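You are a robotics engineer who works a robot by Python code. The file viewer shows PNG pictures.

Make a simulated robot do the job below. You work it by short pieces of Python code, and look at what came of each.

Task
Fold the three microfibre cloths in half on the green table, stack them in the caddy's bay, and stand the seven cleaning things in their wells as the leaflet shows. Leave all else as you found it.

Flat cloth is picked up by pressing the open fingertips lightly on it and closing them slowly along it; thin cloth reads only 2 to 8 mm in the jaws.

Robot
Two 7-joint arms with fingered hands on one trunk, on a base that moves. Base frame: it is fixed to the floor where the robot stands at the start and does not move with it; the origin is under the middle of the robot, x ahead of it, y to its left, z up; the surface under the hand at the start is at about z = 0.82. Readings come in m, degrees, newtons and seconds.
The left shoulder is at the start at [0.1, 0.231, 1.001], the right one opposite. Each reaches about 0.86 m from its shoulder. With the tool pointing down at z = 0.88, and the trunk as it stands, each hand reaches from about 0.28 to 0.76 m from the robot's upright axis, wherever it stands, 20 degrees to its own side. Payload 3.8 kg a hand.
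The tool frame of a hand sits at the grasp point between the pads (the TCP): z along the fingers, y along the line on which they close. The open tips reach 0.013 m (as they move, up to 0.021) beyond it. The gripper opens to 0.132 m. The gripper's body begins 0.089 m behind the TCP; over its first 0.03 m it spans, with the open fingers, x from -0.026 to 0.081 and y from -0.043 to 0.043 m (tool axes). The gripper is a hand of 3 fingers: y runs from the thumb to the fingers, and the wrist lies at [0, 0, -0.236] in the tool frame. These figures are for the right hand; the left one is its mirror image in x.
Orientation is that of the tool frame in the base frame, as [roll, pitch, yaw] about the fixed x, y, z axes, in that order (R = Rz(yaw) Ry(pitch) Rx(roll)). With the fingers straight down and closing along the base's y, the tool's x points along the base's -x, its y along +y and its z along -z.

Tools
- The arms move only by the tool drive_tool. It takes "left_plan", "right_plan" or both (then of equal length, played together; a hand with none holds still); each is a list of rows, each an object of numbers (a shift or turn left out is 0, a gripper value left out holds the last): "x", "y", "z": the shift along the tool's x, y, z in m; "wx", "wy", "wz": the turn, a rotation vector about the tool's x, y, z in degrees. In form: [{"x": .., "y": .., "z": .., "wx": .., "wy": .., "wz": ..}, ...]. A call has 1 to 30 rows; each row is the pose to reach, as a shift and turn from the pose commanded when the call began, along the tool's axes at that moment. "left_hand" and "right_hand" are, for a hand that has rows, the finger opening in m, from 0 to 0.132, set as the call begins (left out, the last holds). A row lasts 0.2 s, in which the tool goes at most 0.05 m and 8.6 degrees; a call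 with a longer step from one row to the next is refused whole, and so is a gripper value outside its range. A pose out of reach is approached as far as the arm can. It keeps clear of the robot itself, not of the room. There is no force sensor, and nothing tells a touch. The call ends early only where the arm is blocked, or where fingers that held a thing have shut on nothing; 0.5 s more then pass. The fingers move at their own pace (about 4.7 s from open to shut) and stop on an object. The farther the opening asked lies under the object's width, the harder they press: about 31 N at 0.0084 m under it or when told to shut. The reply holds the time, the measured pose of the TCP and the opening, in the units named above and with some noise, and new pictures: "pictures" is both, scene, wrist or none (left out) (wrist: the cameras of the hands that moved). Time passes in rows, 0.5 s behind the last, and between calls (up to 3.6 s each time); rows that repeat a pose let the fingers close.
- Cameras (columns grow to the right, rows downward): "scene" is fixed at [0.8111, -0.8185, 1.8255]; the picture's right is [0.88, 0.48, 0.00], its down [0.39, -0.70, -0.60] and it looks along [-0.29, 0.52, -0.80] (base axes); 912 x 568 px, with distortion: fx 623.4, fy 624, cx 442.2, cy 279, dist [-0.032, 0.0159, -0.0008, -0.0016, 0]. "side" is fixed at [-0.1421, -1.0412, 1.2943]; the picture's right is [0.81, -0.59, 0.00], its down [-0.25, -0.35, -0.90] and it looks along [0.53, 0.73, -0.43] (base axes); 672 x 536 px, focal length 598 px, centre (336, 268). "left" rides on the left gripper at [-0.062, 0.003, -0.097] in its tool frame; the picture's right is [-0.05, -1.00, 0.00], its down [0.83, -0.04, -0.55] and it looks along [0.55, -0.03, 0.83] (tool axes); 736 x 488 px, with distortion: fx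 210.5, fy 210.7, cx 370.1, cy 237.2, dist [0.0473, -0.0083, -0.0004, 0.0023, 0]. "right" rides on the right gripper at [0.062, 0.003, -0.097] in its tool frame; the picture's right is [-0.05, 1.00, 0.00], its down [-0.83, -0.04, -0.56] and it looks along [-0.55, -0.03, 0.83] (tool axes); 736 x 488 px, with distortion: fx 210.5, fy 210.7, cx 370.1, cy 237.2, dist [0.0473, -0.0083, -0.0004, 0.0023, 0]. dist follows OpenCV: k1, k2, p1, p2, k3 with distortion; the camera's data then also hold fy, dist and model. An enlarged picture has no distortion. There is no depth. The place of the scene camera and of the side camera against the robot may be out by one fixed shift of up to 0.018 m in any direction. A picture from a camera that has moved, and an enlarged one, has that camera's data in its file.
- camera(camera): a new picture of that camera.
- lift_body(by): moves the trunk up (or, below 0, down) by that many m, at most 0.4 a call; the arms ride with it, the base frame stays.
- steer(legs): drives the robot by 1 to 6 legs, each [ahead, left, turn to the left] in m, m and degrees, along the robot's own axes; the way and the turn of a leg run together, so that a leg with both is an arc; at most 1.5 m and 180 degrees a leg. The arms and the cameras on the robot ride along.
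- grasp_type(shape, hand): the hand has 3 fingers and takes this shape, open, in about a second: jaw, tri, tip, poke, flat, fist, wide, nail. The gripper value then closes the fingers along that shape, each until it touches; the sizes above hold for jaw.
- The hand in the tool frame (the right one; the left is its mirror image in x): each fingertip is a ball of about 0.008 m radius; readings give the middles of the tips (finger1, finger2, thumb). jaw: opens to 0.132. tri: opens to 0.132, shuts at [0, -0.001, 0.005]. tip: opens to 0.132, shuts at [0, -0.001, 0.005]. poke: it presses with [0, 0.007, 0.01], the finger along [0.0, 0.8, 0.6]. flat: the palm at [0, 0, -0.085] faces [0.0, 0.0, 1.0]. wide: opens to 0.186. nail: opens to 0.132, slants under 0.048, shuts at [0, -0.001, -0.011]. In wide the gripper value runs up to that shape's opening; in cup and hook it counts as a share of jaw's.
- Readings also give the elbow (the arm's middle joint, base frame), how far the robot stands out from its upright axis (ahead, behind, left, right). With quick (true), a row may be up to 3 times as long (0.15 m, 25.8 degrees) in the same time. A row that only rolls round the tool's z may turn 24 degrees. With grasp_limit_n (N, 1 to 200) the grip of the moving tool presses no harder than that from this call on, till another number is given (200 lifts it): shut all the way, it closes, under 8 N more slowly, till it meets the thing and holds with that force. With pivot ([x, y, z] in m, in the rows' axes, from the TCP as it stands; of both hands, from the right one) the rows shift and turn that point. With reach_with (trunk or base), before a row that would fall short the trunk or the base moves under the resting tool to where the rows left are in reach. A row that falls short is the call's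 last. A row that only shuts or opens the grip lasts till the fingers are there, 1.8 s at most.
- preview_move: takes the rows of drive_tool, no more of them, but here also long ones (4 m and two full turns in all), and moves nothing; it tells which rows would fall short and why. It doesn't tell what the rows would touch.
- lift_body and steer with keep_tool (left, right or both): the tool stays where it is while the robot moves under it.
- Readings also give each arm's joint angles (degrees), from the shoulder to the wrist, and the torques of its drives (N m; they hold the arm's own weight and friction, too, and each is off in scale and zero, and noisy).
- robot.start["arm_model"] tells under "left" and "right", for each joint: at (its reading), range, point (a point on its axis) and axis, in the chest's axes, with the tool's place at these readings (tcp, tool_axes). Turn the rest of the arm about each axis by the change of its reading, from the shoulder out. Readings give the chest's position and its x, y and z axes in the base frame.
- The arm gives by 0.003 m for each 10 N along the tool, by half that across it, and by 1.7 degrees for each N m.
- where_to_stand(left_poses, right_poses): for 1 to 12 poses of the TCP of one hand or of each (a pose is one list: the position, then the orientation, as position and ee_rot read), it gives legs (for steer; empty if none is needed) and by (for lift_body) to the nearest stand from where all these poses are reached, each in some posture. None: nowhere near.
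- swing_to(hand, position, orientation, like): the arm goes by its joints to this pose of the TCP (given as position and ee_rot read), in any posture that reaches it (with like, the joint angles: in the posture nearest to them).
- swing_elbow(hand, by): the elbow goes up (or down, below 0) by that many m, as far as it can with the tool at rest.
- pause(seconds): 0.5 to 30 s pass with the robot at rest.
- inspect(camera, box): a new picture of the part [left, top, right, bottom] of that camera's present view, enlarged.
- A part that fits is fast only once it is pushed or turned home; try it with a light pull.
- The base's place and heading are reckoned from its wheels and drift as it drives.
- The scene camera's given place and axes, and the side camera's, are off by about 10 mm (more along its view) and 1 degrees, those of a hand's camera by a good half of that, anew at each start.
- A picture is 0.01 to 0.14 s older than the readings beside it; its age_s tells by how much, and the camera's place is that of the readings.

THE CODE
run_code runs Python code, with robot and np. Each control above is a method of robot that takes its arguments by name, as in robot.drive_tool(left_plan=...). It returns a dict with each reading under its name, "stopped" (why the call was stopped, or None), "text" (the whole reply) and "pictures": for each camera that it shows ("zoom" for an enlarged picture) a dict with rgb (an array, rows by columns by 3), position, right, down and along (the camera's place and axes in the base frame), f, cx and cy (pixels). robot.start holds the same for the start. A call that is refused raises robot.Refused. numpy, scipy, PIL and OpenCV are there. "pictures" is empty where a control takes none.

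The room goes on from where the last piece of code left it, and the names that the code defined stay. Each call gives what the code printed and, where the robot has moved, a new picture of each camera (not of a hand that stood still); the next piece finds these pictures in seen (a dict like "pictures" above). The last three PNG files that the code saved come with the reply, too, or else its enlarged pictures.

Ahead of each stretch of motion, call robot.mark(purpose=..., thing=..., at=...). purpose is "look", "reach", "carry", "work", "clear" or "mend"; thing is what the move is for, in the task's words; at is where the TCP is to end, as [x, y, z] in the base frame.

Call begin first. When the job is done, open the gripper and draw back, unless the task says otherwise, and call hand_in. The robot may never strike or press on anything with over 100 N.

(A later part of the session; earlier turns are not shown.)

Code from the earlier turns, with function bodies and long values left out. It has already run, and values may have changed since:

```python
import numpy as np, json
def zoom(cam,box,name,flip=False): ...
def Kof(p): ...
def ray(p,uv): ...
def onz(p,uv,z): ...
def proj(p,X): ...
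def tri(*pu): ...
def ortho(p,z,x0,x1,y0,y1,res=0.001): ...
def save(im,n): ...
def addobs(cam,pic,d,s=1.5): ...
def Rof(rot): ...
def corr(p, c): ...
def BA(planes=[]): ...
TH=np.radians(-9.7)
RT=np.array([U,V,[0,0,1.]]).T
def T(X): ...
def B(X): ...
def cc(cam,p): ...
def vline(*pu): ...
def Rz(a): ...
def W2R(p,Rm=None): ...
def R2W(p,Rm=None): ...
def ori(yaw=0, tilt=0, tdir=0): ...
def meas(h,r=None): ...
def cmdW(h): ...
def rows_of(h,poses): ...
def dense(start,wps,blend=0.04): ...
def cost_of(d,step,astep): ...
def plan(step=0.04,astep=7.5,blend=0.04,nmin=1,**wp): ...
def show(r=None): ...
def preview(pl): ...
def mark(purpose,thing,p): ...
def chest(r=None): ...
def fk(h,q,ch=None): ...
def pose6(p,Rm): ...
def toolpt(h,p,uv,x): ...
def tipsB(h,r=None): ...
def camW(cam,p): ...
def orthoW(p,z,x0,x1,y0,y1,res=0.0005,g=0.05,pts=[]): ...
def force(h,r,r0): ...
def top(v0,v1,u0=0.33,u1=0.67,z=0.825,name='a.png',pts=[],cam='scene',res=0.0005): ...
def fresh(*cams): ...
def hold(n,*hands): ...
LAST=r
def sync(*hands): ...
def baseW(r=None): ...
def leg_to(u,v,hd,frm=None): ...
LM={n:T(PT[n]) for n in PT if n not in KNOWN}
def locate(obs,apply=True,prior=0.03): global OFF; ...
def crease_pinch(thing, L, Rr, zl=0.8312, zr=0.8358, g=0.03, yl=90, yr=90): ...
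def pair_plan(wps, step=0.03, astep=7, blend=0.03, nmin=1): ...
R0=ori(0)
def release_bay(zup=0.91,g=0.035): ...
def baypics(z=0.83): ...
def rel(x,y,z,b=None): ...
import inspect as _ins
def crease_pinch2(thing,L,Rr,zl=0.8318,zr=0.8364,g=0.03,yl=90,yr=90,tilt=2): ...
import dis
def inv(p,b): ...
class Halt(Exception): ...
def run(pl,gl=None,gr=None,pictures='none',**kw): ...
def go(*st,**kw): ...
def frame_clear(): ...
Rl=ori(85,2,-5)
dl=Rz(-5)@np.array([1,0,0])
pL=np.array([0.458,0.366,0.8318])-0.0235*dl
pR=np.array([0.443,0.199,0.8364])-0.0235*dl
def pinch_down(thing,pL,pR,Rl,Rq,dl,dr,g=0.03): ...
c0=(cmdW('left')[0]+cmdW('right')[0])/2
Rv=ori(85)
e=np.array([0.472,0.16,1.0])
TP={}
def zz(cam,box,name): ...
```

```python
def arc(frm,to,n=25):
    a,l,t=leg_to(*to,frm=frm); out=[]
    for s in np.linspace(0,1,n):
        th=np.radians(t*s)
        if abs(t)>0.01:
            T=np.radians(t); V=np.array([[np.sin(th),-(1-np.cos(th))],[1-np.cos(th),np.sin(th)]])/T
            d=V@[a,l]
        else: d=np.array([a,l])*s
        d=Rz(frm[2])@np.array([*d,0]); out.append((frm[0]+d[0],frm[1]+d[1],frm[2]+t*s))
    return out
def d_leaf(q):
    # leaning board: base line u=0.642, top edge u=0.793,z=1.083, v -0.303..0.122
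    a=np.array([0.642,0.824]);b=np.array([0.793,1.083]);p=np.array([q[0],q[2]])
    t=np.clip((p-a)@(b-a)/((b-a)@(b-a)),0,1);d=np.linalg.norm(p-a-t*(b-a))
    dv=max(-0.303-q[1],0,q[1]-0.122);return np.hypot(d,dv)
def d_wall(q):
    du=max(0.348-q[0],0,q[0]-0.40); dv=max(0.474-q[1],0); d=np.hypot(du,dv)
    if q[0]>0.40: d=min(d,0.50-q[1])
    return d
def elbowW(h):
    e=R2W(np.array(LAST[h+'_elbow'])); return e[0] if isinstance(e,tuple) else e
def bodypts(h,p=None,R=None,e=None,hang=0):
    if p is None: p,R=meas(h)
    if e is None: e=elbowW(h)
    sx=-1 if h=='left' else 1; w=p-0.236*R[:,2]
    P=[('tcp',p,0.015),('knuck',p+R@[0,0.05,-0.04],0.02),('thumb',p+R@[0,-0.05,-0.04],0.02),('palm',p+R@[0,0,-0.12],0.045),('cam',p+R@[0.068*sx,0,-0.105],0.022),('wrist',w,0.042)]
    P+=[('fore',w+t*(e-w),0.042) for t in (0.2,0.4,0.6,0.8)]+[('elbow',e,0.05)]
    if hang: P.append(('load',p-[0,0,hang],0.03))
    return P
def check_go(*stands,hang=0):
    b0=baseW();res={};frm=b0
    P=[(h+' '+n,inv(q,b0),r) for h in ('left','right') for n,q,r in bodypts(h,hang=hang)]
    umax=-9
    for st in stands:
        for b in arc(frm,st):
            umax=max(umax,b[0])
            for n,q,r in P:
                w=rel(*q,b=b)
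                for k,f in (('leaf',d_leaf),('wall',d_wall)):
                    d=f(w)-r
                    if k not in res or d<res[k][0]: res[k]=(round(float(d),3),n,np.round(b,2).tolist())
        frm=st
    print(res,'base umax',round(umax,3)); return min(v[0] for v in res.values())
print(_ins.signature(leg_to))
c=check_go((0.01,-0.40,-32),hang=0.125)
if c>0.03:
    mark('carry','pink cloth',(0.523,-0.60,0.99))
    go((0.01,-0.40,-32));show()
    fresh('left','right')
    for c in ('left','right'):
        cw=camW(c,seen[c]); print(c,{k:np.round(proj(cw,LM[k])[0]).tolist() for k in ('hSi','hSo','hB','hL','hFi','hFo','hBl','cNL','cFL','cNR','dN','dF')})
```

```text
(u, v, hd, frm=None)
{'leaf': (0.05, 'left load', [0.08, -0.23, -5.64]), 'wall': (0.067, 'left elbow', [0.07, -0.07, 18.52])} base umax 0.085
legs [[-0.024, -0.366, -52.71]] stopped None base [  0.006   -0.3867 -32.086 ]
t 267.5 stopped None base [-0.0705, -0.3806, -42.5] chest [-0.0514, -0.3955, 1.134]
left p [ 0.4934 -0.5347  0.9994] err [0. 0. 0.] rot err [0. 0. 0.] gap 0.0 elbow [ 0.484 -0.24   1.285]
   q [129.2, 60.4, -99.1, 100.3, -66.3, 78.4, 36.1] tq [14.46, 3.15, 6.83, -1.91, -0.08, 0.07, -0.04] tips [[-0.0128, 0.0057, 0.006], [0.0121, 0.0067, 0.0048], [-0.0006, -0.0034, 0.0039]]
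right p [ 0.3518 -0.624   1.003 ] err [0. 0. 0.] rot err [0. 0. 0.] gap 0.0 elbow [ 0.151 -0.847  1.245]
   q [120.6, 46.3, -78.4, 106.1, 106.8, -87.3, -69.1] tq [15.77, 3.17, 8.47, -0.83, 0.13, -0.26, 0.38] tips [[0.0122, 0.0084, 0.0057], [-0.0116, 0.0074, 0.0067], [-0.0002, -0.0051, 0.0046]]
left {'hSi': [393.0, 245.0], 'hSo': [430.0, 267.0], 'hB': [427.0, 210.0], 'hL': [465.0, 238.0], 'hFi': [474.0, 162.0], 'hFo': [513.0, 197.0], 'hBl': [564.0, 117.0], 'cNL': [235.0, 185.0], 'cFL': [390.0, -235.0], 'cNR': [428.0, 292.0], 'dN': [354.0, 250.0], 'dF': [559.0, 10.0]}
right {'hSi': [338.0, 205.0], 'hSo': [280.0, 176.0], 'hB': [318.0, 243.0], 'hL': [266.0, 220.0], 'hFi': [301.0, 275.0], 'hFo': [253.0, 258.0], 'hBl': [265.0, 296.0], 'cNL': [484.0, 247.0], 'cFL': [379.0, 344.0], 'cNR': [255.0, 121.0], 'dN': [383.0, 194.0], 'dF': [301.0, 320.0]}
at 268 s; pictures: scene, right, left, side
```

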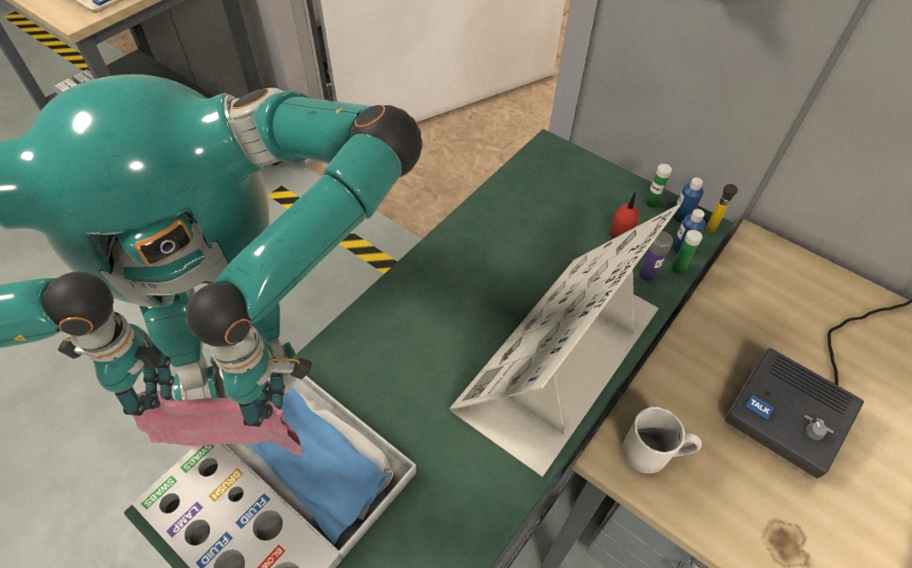

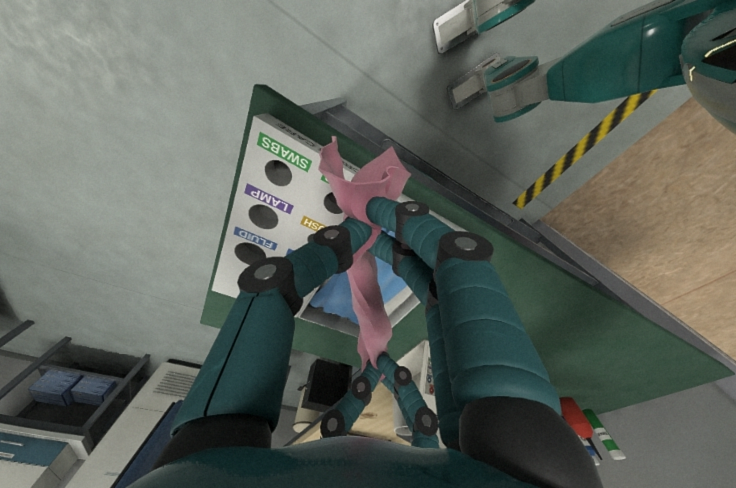

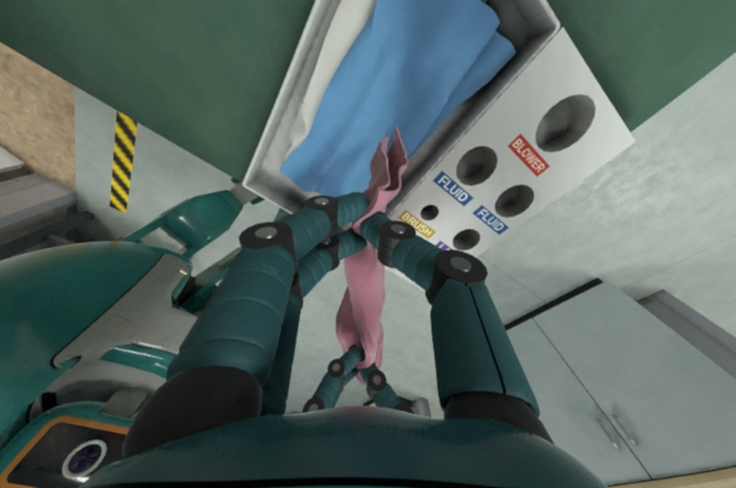

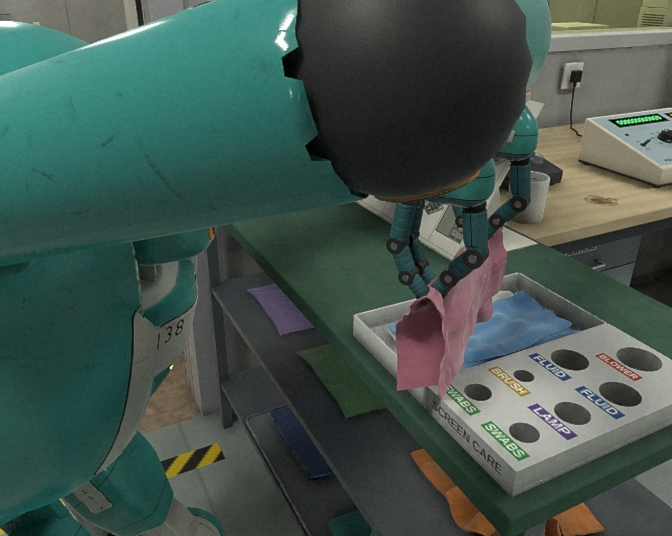

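```python
locate([('left',seen['left'],{'hB':(429,212.5),'hL':(466.5,239.5),'hFi':(476.5,165.5),'hFo':(514.5,200.5),'hBl':(565.5,123),'cNL':(244,184)}),
        ('right',seen['right'],{'hL':(263,216.5),'hSo':(277.5,173)})])
wps=[((0.524,-0.622,0.99),R0),((0.524,-0.618,0.968),R0),((0.524,-0.585,0.948),ori(0,1,-90)),((0.524,-0.52,0.893),ori(0,6,-90))]
pl=pair_plan(wps[:1],step=0.03,astep=6)
r=preview(pl);print(str(r['text'] if isinstance(r,dict) else r)[:100])
mark('carry','pink cloth',(0.524,-0.465,0.857))
run(pl)
run(pair_plan(wps[1:],step=0.016,blend=0.015));show()
baypics()
```

```text
corr mm,deg [-4.5725 -2.1624 -1.0693] OFF [ 0.0052  0.0016 -1.7834] res [0.1 0.2 0.2 0.1 0.1 1.3 1.  0.6]
every row is in reach
left fingertips at the last pose, as now bent (base frame): [[0.489, -0.726, 0
t 274.6 stopped None base [-0.0708, -0.3808, -42.5] chest [-0.0526, -0.3957, 1.1344]
left p [ 0.6078 -0.5211  0.8937] err [ 0.0879 -0.4814  0.6306] rot err [ 0.   0.2 -0.1] gap 0.0 elbow [ 0.502 -0.227  1.203]
   q [110.9, 59.8, -96.6, 82.3, -73.5, 68.4, -16.7] tq [16.31, 4.45, 6.9, -1.52, -0.12, -0.08, 0.02] tips [[-0.0128, 0.0057, 0.006], [0.0121, 0.0067, 0.0048], [-0.0006, -0.0034, 0.0039]]
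right p [ 0.4395 -0.5196  0.8965] err [-0.7675 -0.2707 -0.0283] rot err [ 0.1 -0.1  0.2] gap 0.0 elbow [ 0.247 -0.716  1.194]
   q [119.8, 16.2, -89.0, 79.1, 98.8, -81.6, -34.6] tq [16.83, 5.19, 7.97, -0.13, 0.0, -0.07, 0.47] tips [[0.0122, 0.0084, 0.0057], [-0.0124, 0.0063, 0.0066], [-0.0002, -0.0051, 0.0046]]
at 275 s; pictures: scene, right, left, side, c.png, a.png, b.png
```

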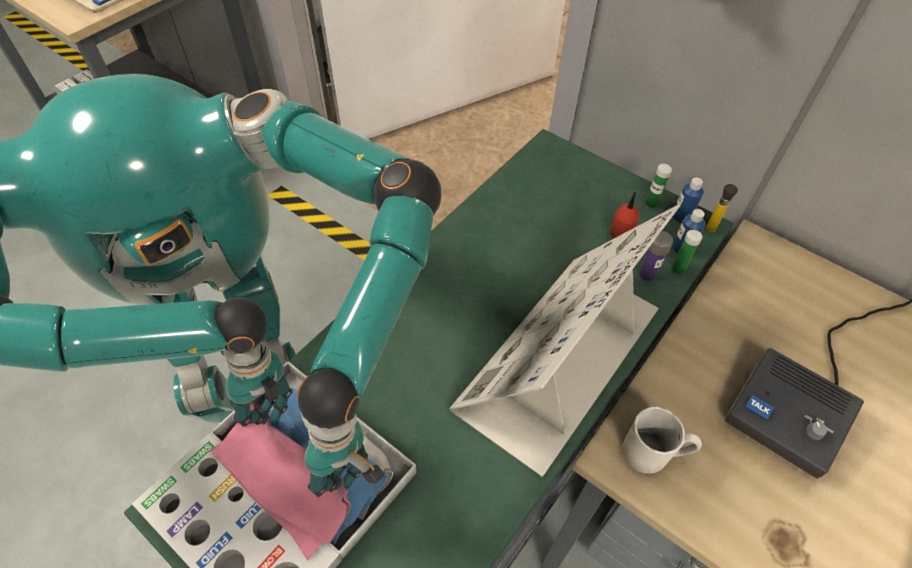

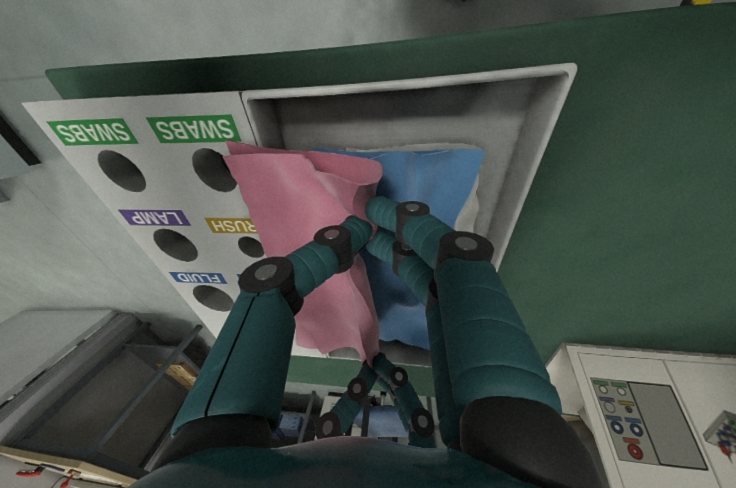

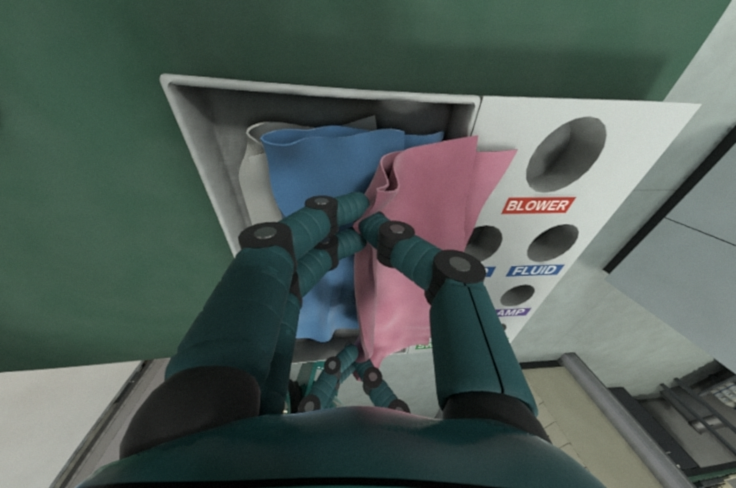

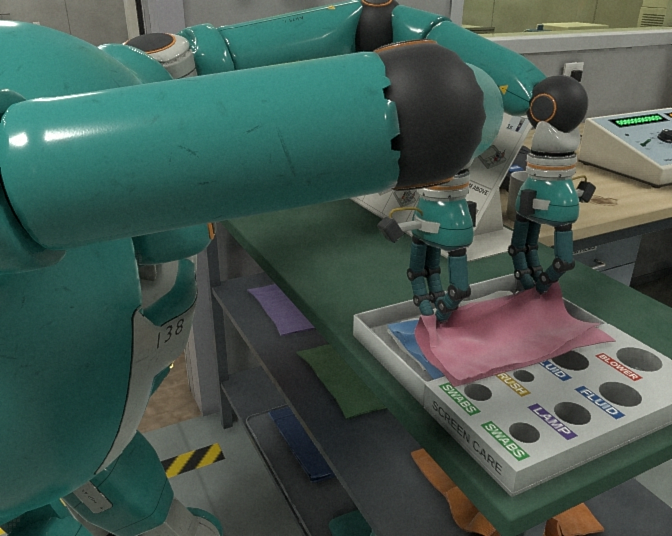

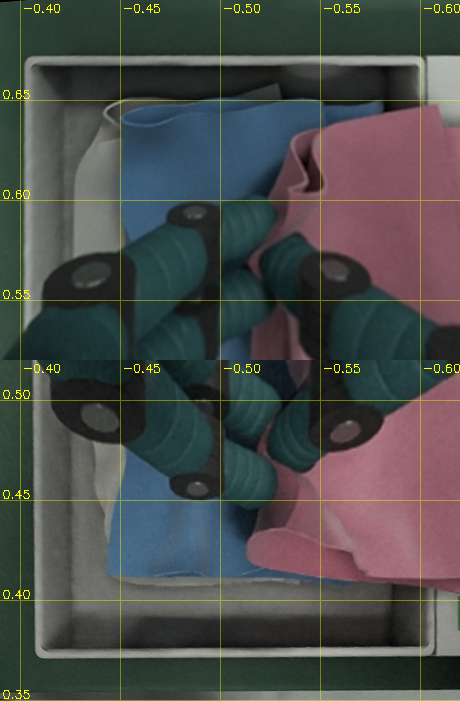

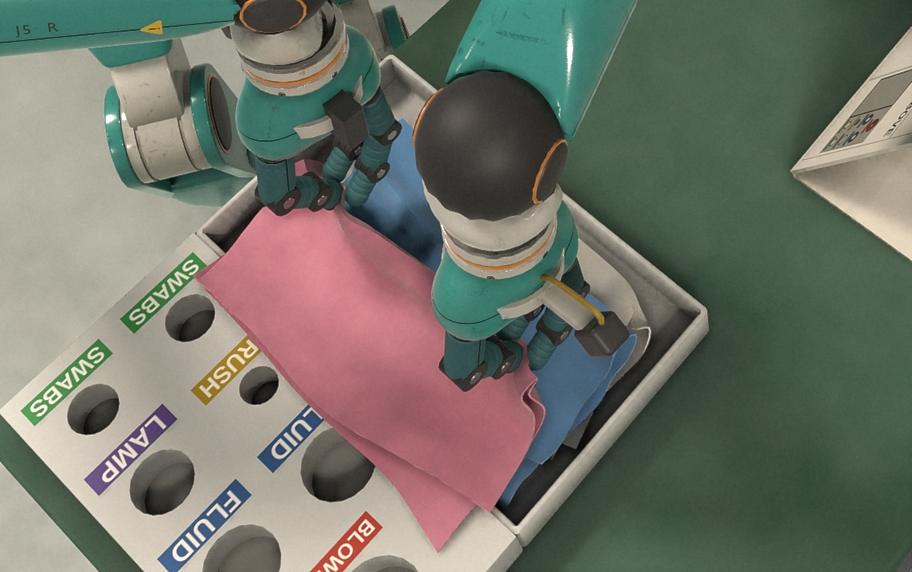

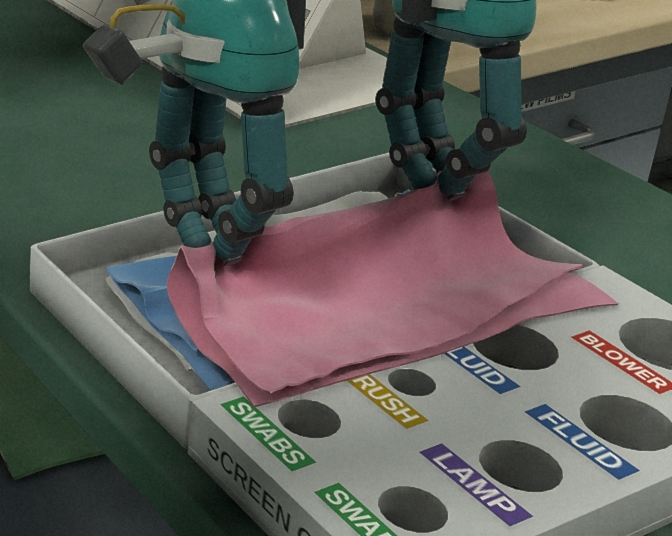

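```python
run(pair_plan([((0.525,-0.478,0.884),ori(0,9,-90)),((0.526,-0.457,0.874),ori(0,11,-90)),((0.526,-0.460,0.858),ori(0,12,-90))],step=0.013,blend=0.006));show()
baypics()
```

```text
t 276.9 stopped None base [-0.0708, -0.3807, -42.5] chest [-0.0527, -0.3955, 1.1344]
left p [ 0.61   -0.4604  0.8593] err [0.3358 0.2789 1.231 ] rot err [ 0.2  0.1 -0.1] gap 0.0 elbow [ 0.496 -0.154  1.19 ]
   q [104.1, 71.9, -96.3, 93.0, -76.1, 58.3, -19.9] tq [14.18, 4.43, 7.49, -1.02, -0.07, -0.23, -0.03] tips [[-0.0128, 0.0057, 0.006], [0.0121, 0.0067, 0.0048], [-0.0006, -0.0034, 0.0039]]
right p [ 0.4424 -0.46    0.8615] err [ 0.1313 -0.6976  0.11  ] rot err [ 0.2 -0.2  0.1] gap 0.0 elbow [ 0.263 -0.637  1.173]
   q [120.9, 1.6, -92.4, 67.8, 97.5, -82.9, -31.3] tq [15.66, 4.75, 7.82, -0.87, -0.05, -0.24, 0.36] tips [[0.0122, 0.0084, 0.0057], [-0.0124, 0.0063, 0.0066], [-0.0002, -0.0051, 0.0046]]
at 277 s; pictures: scene, right, left, side, c.png, a.png, b.png
```

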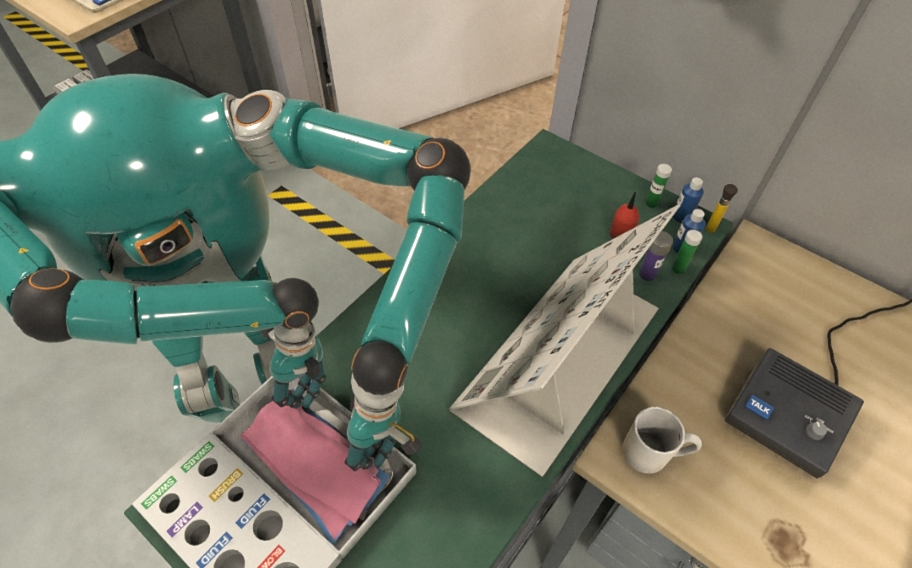

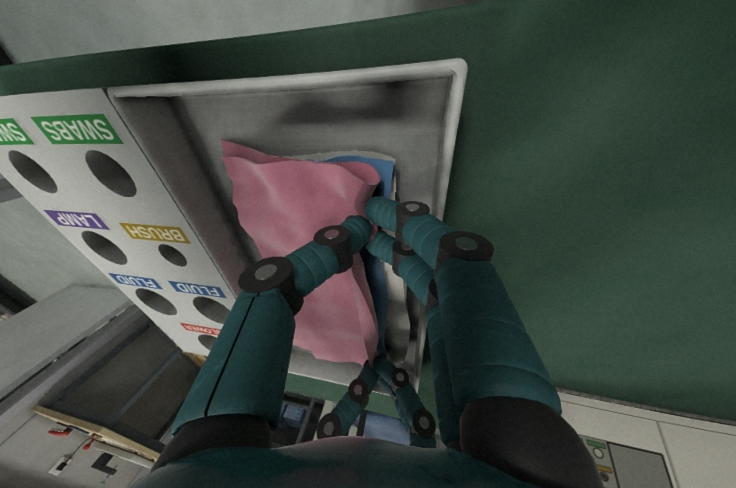

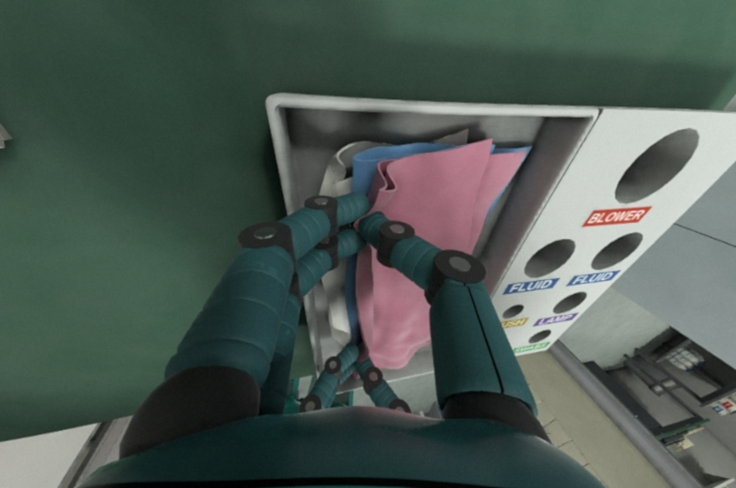

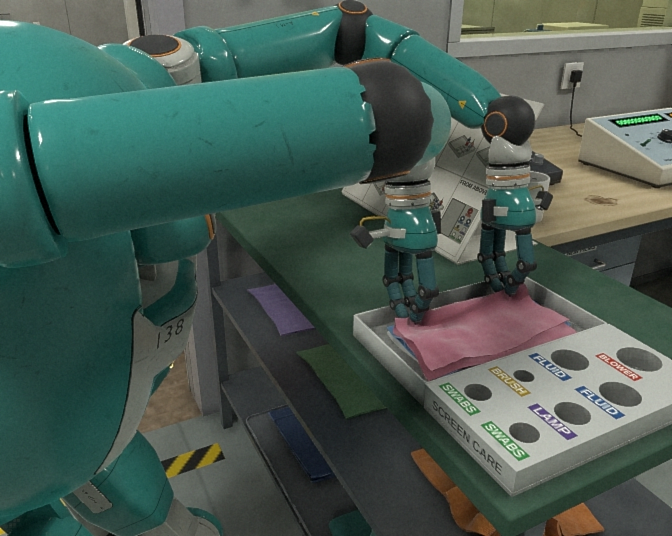

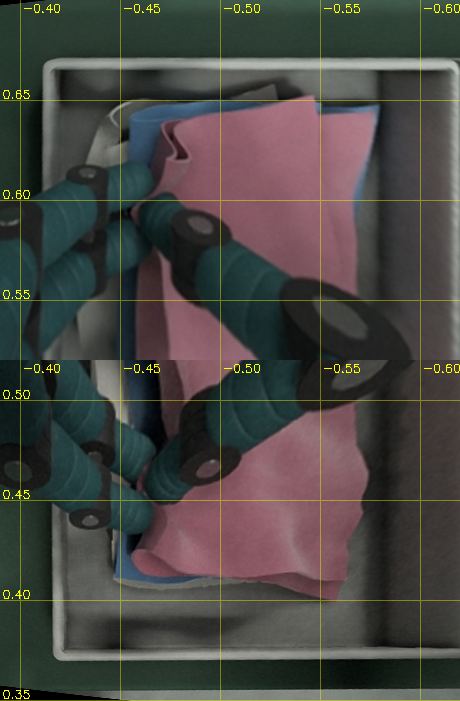

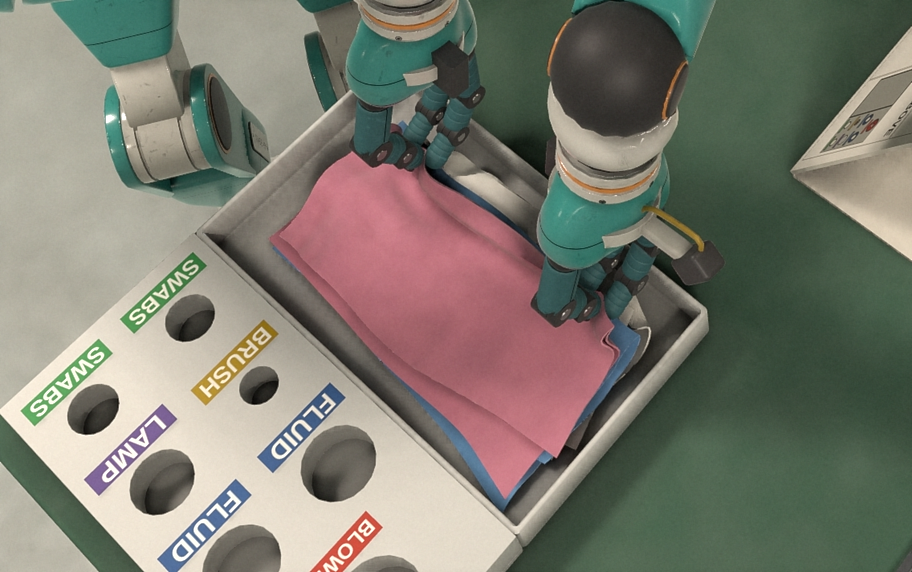

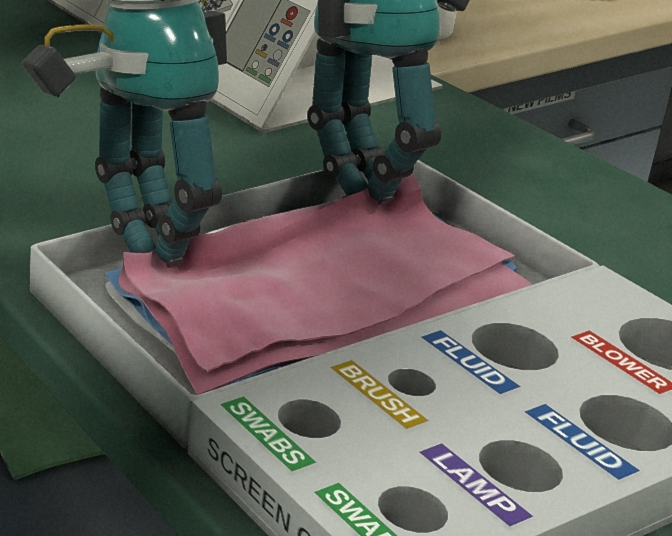

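```python
mark('clear','pink cloth',(0.526,-0.474,0.905))
release_bay(zup=0.905)
baypics(0.836)
```

```text
t 279.3 stopped None base [-0.0707, -0.3807, -42.5] chest [-0.0517, -0.3957, 1.1331]
left p [ 0.6099 -0.4721  0.9058] err [0.1753 0.5114 0.8   ] rot err [ 0.2 -0.1 -0. ] gap 0.0353 elbow [ 0.499 -0.205  1.217]
   q [113.9, 64.2, -99.3, 86.1, -74.0, 74.0, -16.9] tq [16.52, 4.58, 6.73, -1.37, -0.14, -0.07, 0.03] tips [[-0.012, 0.0258, 0.0049], [0.0126, 0.0263, 0.005], [0.0, -0.0271, 0.0038]]
right p [ 0.4419 -0.4717  0.91  ] err [-0.3631 -0.3289  1.    ] rot err [ 0.3 -0.3 -0. ] gap 0.0343 elbow [ 0.253 -0.701  1.189]
   q [119.9, 13.6, -84.7, 77.0, 100.9, -80.2, -33.8] tq [16.24, 4.06, 8.57, -0.56, 0.14, -0.07, 0.34] tips [[0.012, 0.0255, 0.0049], [-0.0114, 0.0258, 0.0047], [-0.0005, -0.0269, 0.0043]]
at 279 s; pictures: scene, right, left, side, c.png, a.png, b.png
```

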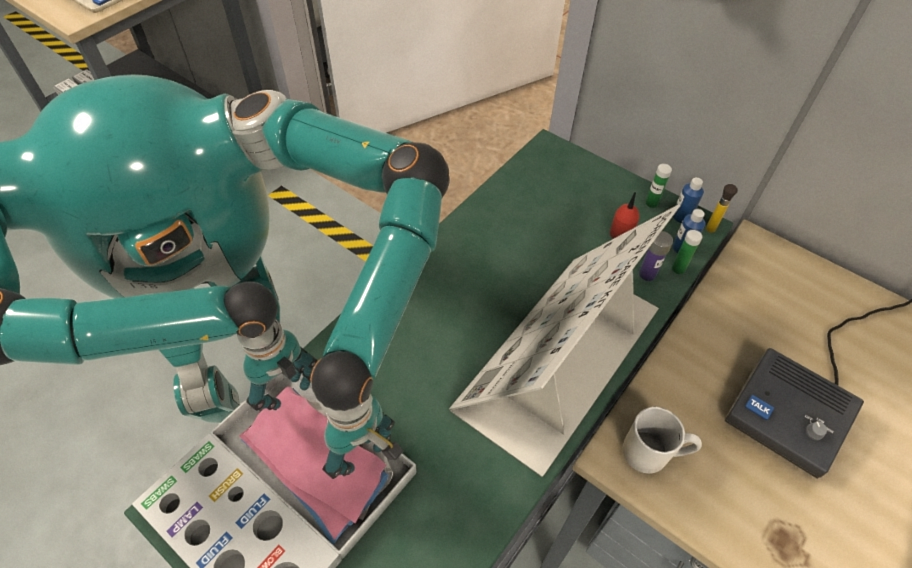

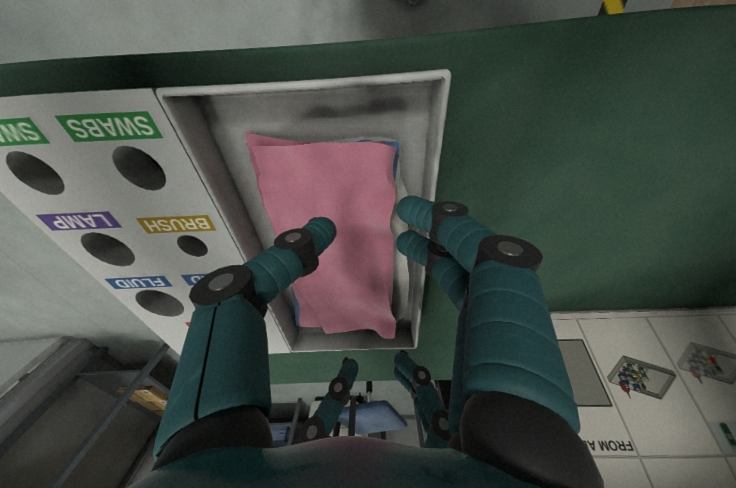

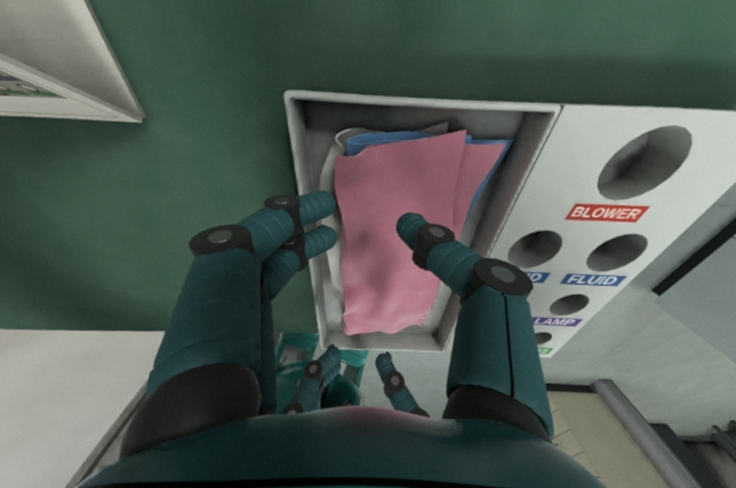

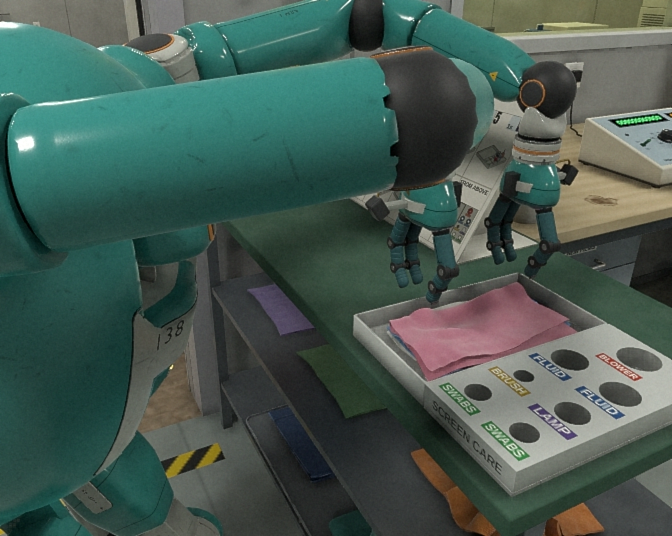

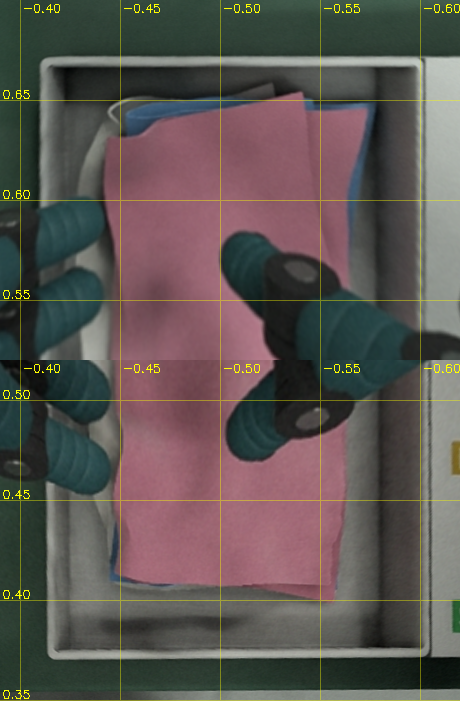

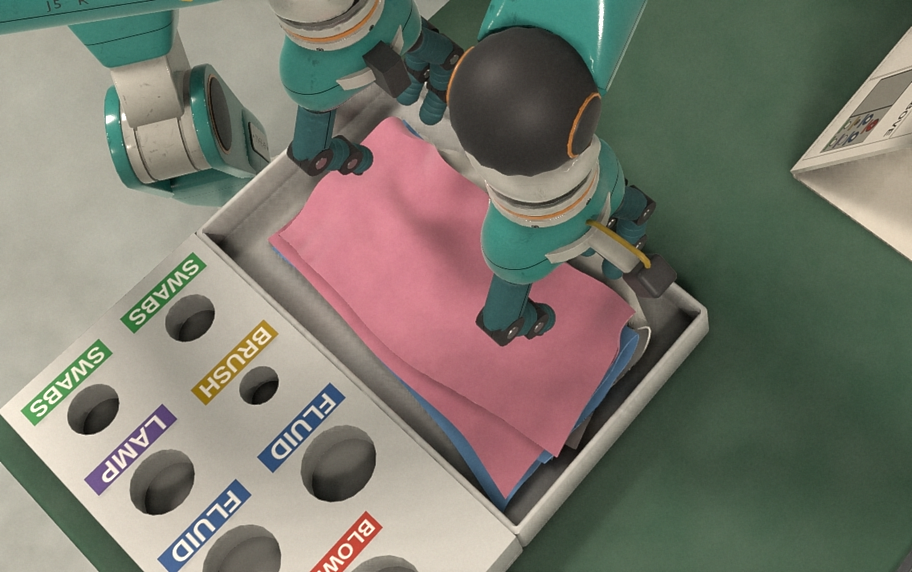

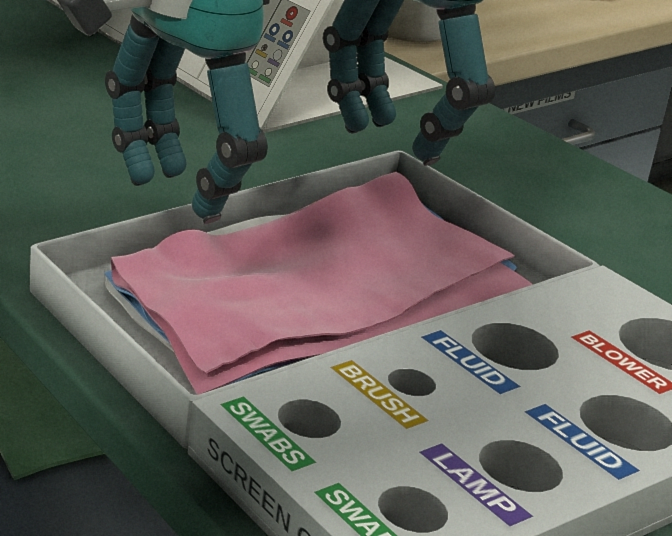

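```python
A=zz('scene',(310,440,410,545),'a.png');B=zz('left',(310,100,530,230),'b.png');C=zz('side',(480,265,600,345),'c.png')
```

```text
at 279 s; pictures: a.png, b.png, c.png
```

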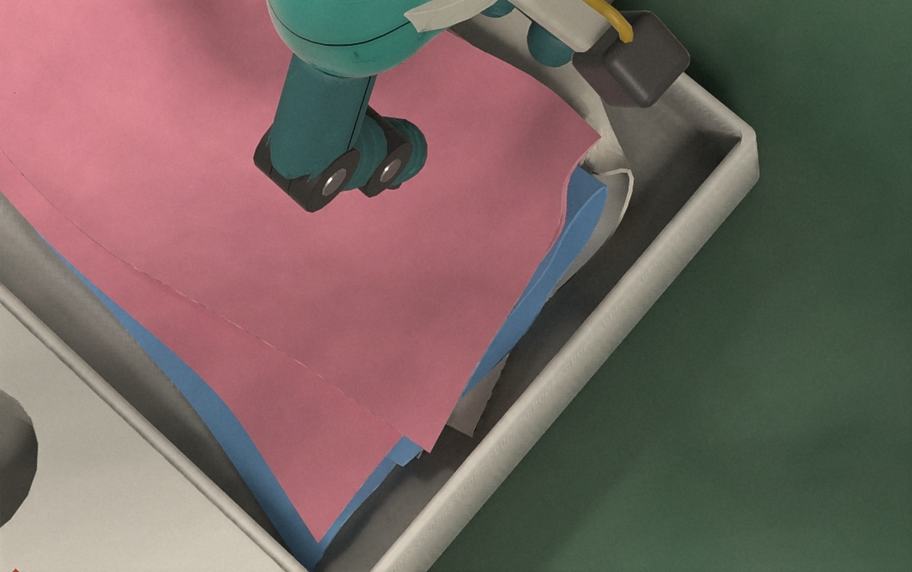

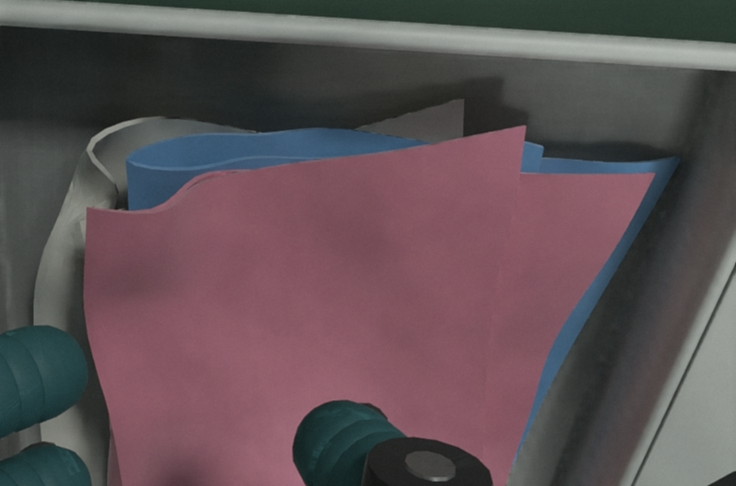

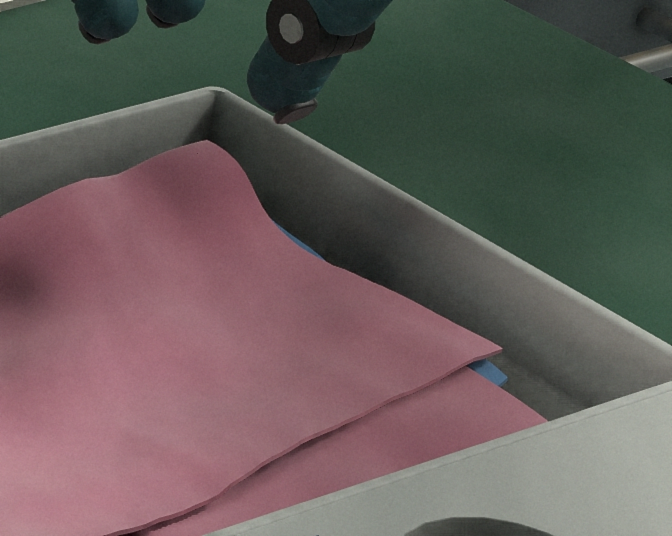

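```python
print('top corner',tri((A,(431,452)),(B,(525,126)),(C,(501,349))))
print('bottom corner',tri((A,(319,542)),(B,(654,174))))
print('crease end',tri((A,(601,136)),(B,(87,208)),(C,(207,140))))
print('blue bottom',tri((A,(317,571)),(B,(680,157))),'blue top',tri((A,(403,466)),(B,(542,146)),(C,(507,379))))
print('white top',tri((A,(472,437)),(B,(463,99))))
```

```text
top corner (array([ 0.6552, -0.5415,  0.8386]), [0.0018, 0.0027, 0.0017])
bottom corner (array([ 0.6437, -0.5792,  0.824 ]), [0.0006, 0.0006])
crease end (array([ 0.638 , -0.4492,  0.8603]), [0.0011, 0.0016, 0.0013])
blue bottom (array([ 0.6479, -0.585 ,  0.822 ]), [0.0002, 0.0002]) blue top (array([ 0.6508, -0.5486,  0.8346]), [0.0021, 0.0029, 0.0019])
white top (array([ 0.6567, -0.5303,  0.821 ]), [0.0007, 0.0007])
at 279 s; pictures: none, as the robot has not moved
```

```python
D=zz('left',(380,180,540,310),'a.png'); E=zz('left',(180,170,350,290),'b.png'); F=zz('side',(470,200,570,290),'c.png')
cl=camW('left',seen['left']);p,R=meas('left')
for a,b_ in [((387,171),(434,232)),((333,185),(497,273))]:
    X,res=tri((A,a),(cl,b_)); print(X,res,(R.T@(X-p)).round(4))
print(LAST['left_fingertips'])
```

```text
[ 0.6142 -0.5065  0.9133] [0.0002, 0.0002] [-0.0043 -0.0343 -0.0076]
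[ 0.6163 -0.5236  0.9451] [0.0003, 0.0003] [-0.0065 -0.0513 -0.0395]
[[-0.012, 0.0258, 0.0049], [0.0126, 0.0263, 0.005], [0.0, -0.0271, 0.0038]]
at 279 s; pictures: a.png, b.png, c.png
```

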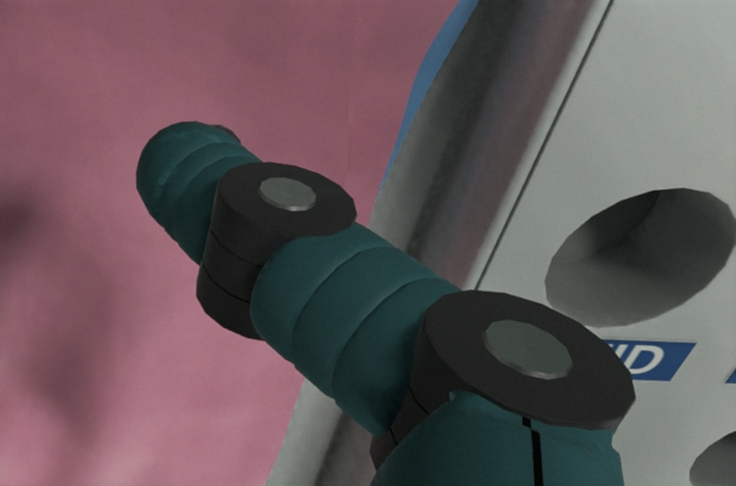

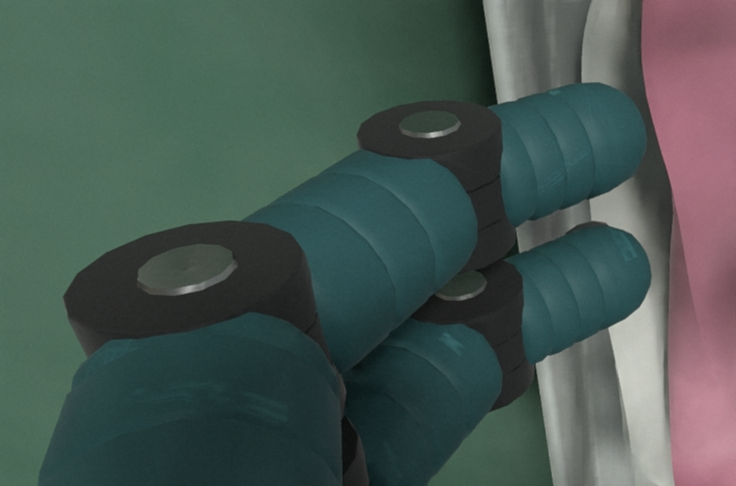

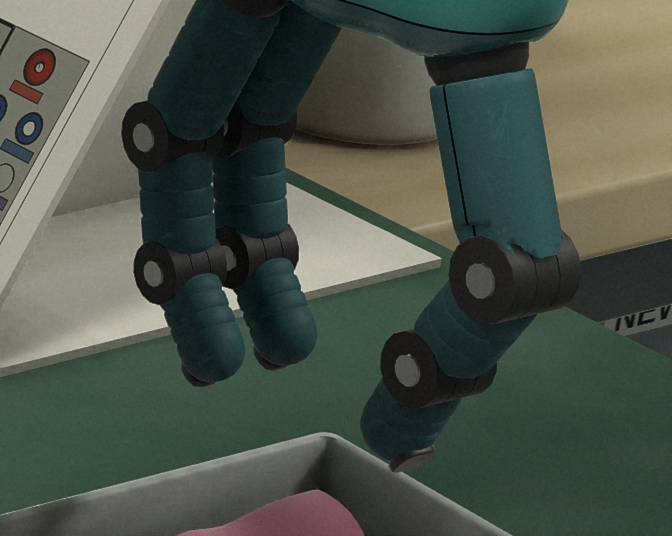

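```python
Rt=ori(0,-10.5,-90); th=np.array([0,-0.027,0.004])
T=np.array([0.622,-0.558,0.8345]); pT=T-Rt@th; print(pT,pT+Rt@[0,0.026,0.005])
mark('mend','pink cloth',pT)
r0=dict(LAST)
run(plan(left=[(pT+[0,0.003,0.035],Rt),(pT+[0,0,0.008],Rt),(pT,Rt)],step=0.014,blend=0.01));show()
A=zz('scene',(290,440,410,555),'a.png');B=zz('left',(280,110,560,300),'b.png');C=zz('side',(480,255,610,355),'c.png')
```

```text
[ 0.622  -0.5322  0.8434] [ 0.622  -0.5057  0.8432]
Traceback (most recent call last):
  File "code112", line 3, in <module>
    mark('mend','pink cloth',pT)
    ~~~~^^^^^^^^^^^^^^^^^^^^^^^^
  File "code12", line 79, in mark
    def mark(purpose,thing,p): robot.mark(purpose=purpose,thing=thing,at=[round(float(a),3) for a in W2R(p)])
                                                                                                     ~~~^^^
  File "code12", line 8, in W2R
    A=Rz(OFF[2]);q=A@B(p)+np.array([OFF[0],OFF[1],0])
                     ~^^^
TypeError: 'dict' object is not callable
at 279 s; pictures: none, as the robot has not moved
```

```python
import types
def gl(code):
    out=set(i.argval for i in dis.get_instructions(code) if i.opname in('LOAD_GLOBAL','LOAD_NAME'))
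    for c_ in code.co_consts:
        if isinstance(c_,types.CodeType): out|=gl(c_)
    return out
G=globals()
for n_,f_ in list(G.items()):
    if isinstance(f_,types.FunctionType) and f_.__code__.co_filename.startswith('code'):
        u_=[x for x in gl(f_.__code__) if len(x)<=3 and x in G and x not in('np','Rz','Rot','cv2','ori','run','rel','OFF','CMD','W2R','R2W','Rof','Kof','ray','onz','tri')]
        if u_: print(n_,[(x,type(G[x]).__name__) for x in u_])
def flat(f):
    return ' | '.join(f'{i.opname} {i.argrepr}' for i in dis.get_instructions(f))
print(flat(W2R));print();print(flat(R2W));print(RT,TH)
```

```text
addobs [('OBS', 'list')]
BA [('OBS', 'list')]
cc [('CAL', 'dict')]
W2R [('RT', 'ndarray'), ('B', 'dict')]
R2W [('T', 'ndarray'), ('RT', 'ndarray')]
fk [('AM', 'dict')]
camW [('RT', 'ndarray'), ('T', 'ndarray'), ('cc', 'function')]
force [('T', 'ndarray'), ('fk', 'function')]
top [('S0', 'dict')]
baseW [('TH', 'float64')]
locate [('DZ', 'dict'), ('LM', 'dict')]
release_bay [('R0', 'ndarray')]
check_go [('arc', 'function'), ('inv', 'function')]
gl [('dis', 'module'), ('gl', 'function')]
RESUME  | LOAD_GLOBAL Rz + NULL | LOAD_GLOBAL OFF | LOAD_CONST 2 | BINARY_SUBSCR  | CALL  | STORE_FAST_LOAD_FAST A, A | LOAD_GLOBAL B + NULL | LOAD_FAST p | CALL  | BINARY_OP @ | LOAD_GLOBAL np | LOAD_ATTR array + NULL|self | LOAD_GLOBAL OFF | LOAD_CONST 0 | BINARY_SUBSCR  | LOAD_GLOBAL OFF | LOAD_CONST 1 | BINARY_SUBSCR  | LOAD_CONST 0 | BUILD_LIST  | CALL  | BINARY_OP + | STORE_FAST q | LOAD_FAST Rm | POP_JUMP_IF_NOT_NONE to L1 | LOAD_FAST q | RETURN_VALUE  | LOAD_FAST_LOAD_FAST q, A | LOAD_GLOBAL RT | BINARY_OP @ | LOAD_FAST Rm | BINARY_OP @ | BUILD_TUPLE  | RETURN_VALUE 

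RESUME  | LOAD_GLOBAL Rz + NULL | LOAD_GLOBAL OFF | LOAD_CONST 2 | BINARY_SUBSCR  | CALL  | STORE_FAST A | LOAD_GLOBAL T + NULL | LOAD_FAST A | LOAD_ATTR T | LOAD_GLOBAL np | LOAD_ATTR array + NULL|self | LOAD_FAST p | CALL  | LOAD_GLOBAL np | LOAD_ATTR array + NULL|self | LOAD_GLOBAL OFF | LOAD_CONST 0 | BINARY_SUBSCR  | LOAD_GLOBAL OFF | LOAD_CONST 1 | BINARY_SUBSCR  | LOAD_CONST 0 | BUILD_LIST  | CALL  | BINARY_OP - | BINARY_OP @ | CALL  | STORE_FAST q | LOAD_FAST Rm | POP_JUMP_IF_NOT_NONE to L1 | LOAD_FAST q | RETURN_VALUE  | LOAD_FAST q | LOAD_GLOBAL RT | LOAD_ATTR T | LOAD_FAST A | LOAD_ATTR T | BINARY_OP @ | LOAD_FAST Rm | BINARY_OP @ | BUILD_TUPLE  | RETURN_VALUE 
[[ 0.9857  0.1685  0.    ]
 [-0.1685  0.9857  0.    ]
 [ 0.      0.      1.    ]] -0.16929693744344995
at 279 s; pictures: none, as the robot has not moved
```

```python
def B(p): return RT@np.array(p,float)
def T(p): return RT.T@np.array(p,float)
print(meas('left')[0],meas('right')[0],'expected [0.6099 -0.4721 0.9058] [0.4419 -0.4717 0.91]')
print(camW('scene',seen['scene'])['position'],'expected [0.9314 -0.6681 1.8243]')
print(W2R(meas('left')[0]),LAST['left_position'])
```

```text
[ 0.6099 -0.4721  0.9058] [ 0.4419 -0.4717  0.91  ] expected [0.6099 -0.4721 0.9058] [0.4419 -0.4717 0.91]
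[ 0.9314 -0.6682  1.8243] expected [0.9314 -0.6681 1.8243]
[ 0.5089 -0.5825  0.9058] [0.5089, -0.5825, 0.9058]
at 279 s; pictures: none, as the robot has not moved
```

```python
mark('mend','pink cloth',pT)
r0=dict(LAST)
run(plan(left=[(pT+[0,0.003,0.035],Rt),(pT+[0,0,0.008],Rt),(pT,Rt)],step=0.014,blend=0.01));show()
zA=zz('scene',(290,440,410,555),'a.png');zB=zz('left',(280,110,560,300),'b.png');zC=zz('side',(480,255,610,355),'c.png')
```

```text
t 281.3 stopped None base [-0.0708, -0.3808, -42.5] chest [-0.052, -0.3961, 1.1332]
left p [ 0.6224 -0.5326  0.8442] err [ 0.3636 -0.3889  0.8466] rot err [-0.2  0.2  0.2] gap 0.0353 elbow [ 0.492 -0.321  1.166]
   q [109.3, 42.0, -101.2, 60.1, -74.5, 80.4, -20.7] tq [18.17, 5.77, 5.63, -1.5, -0.14, 0.12, 0.01] tips [[-0.012, 0.0258, 0.0049], [0.0126, 0.0263, 0.005], [0.0, -0.0271, 0.0038]]
right p [ 0.4416 -0.472   0.9097] err [-0.6953 -0.7025  0.7   ] rot err [ 0.2 -0.2 -0. ] gap 0.0343 elbow [ 0.253 -0.701  1.189]
   q [119.9, 13.5, -84.8, 76.9, 100.9, -80.3, -33.8] tq [16.95, 5.58, 8.83, -0.48, 0.1, 0.0, 0.47] tips [[0.012, 0.0255, 0.0049], [-0.0114, 0.0258, 0.0047], [-0.0005, -0.0269, 0.0043]]
at 281 s; pictures: scene, left, side, a.png, b.png, c.png
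```

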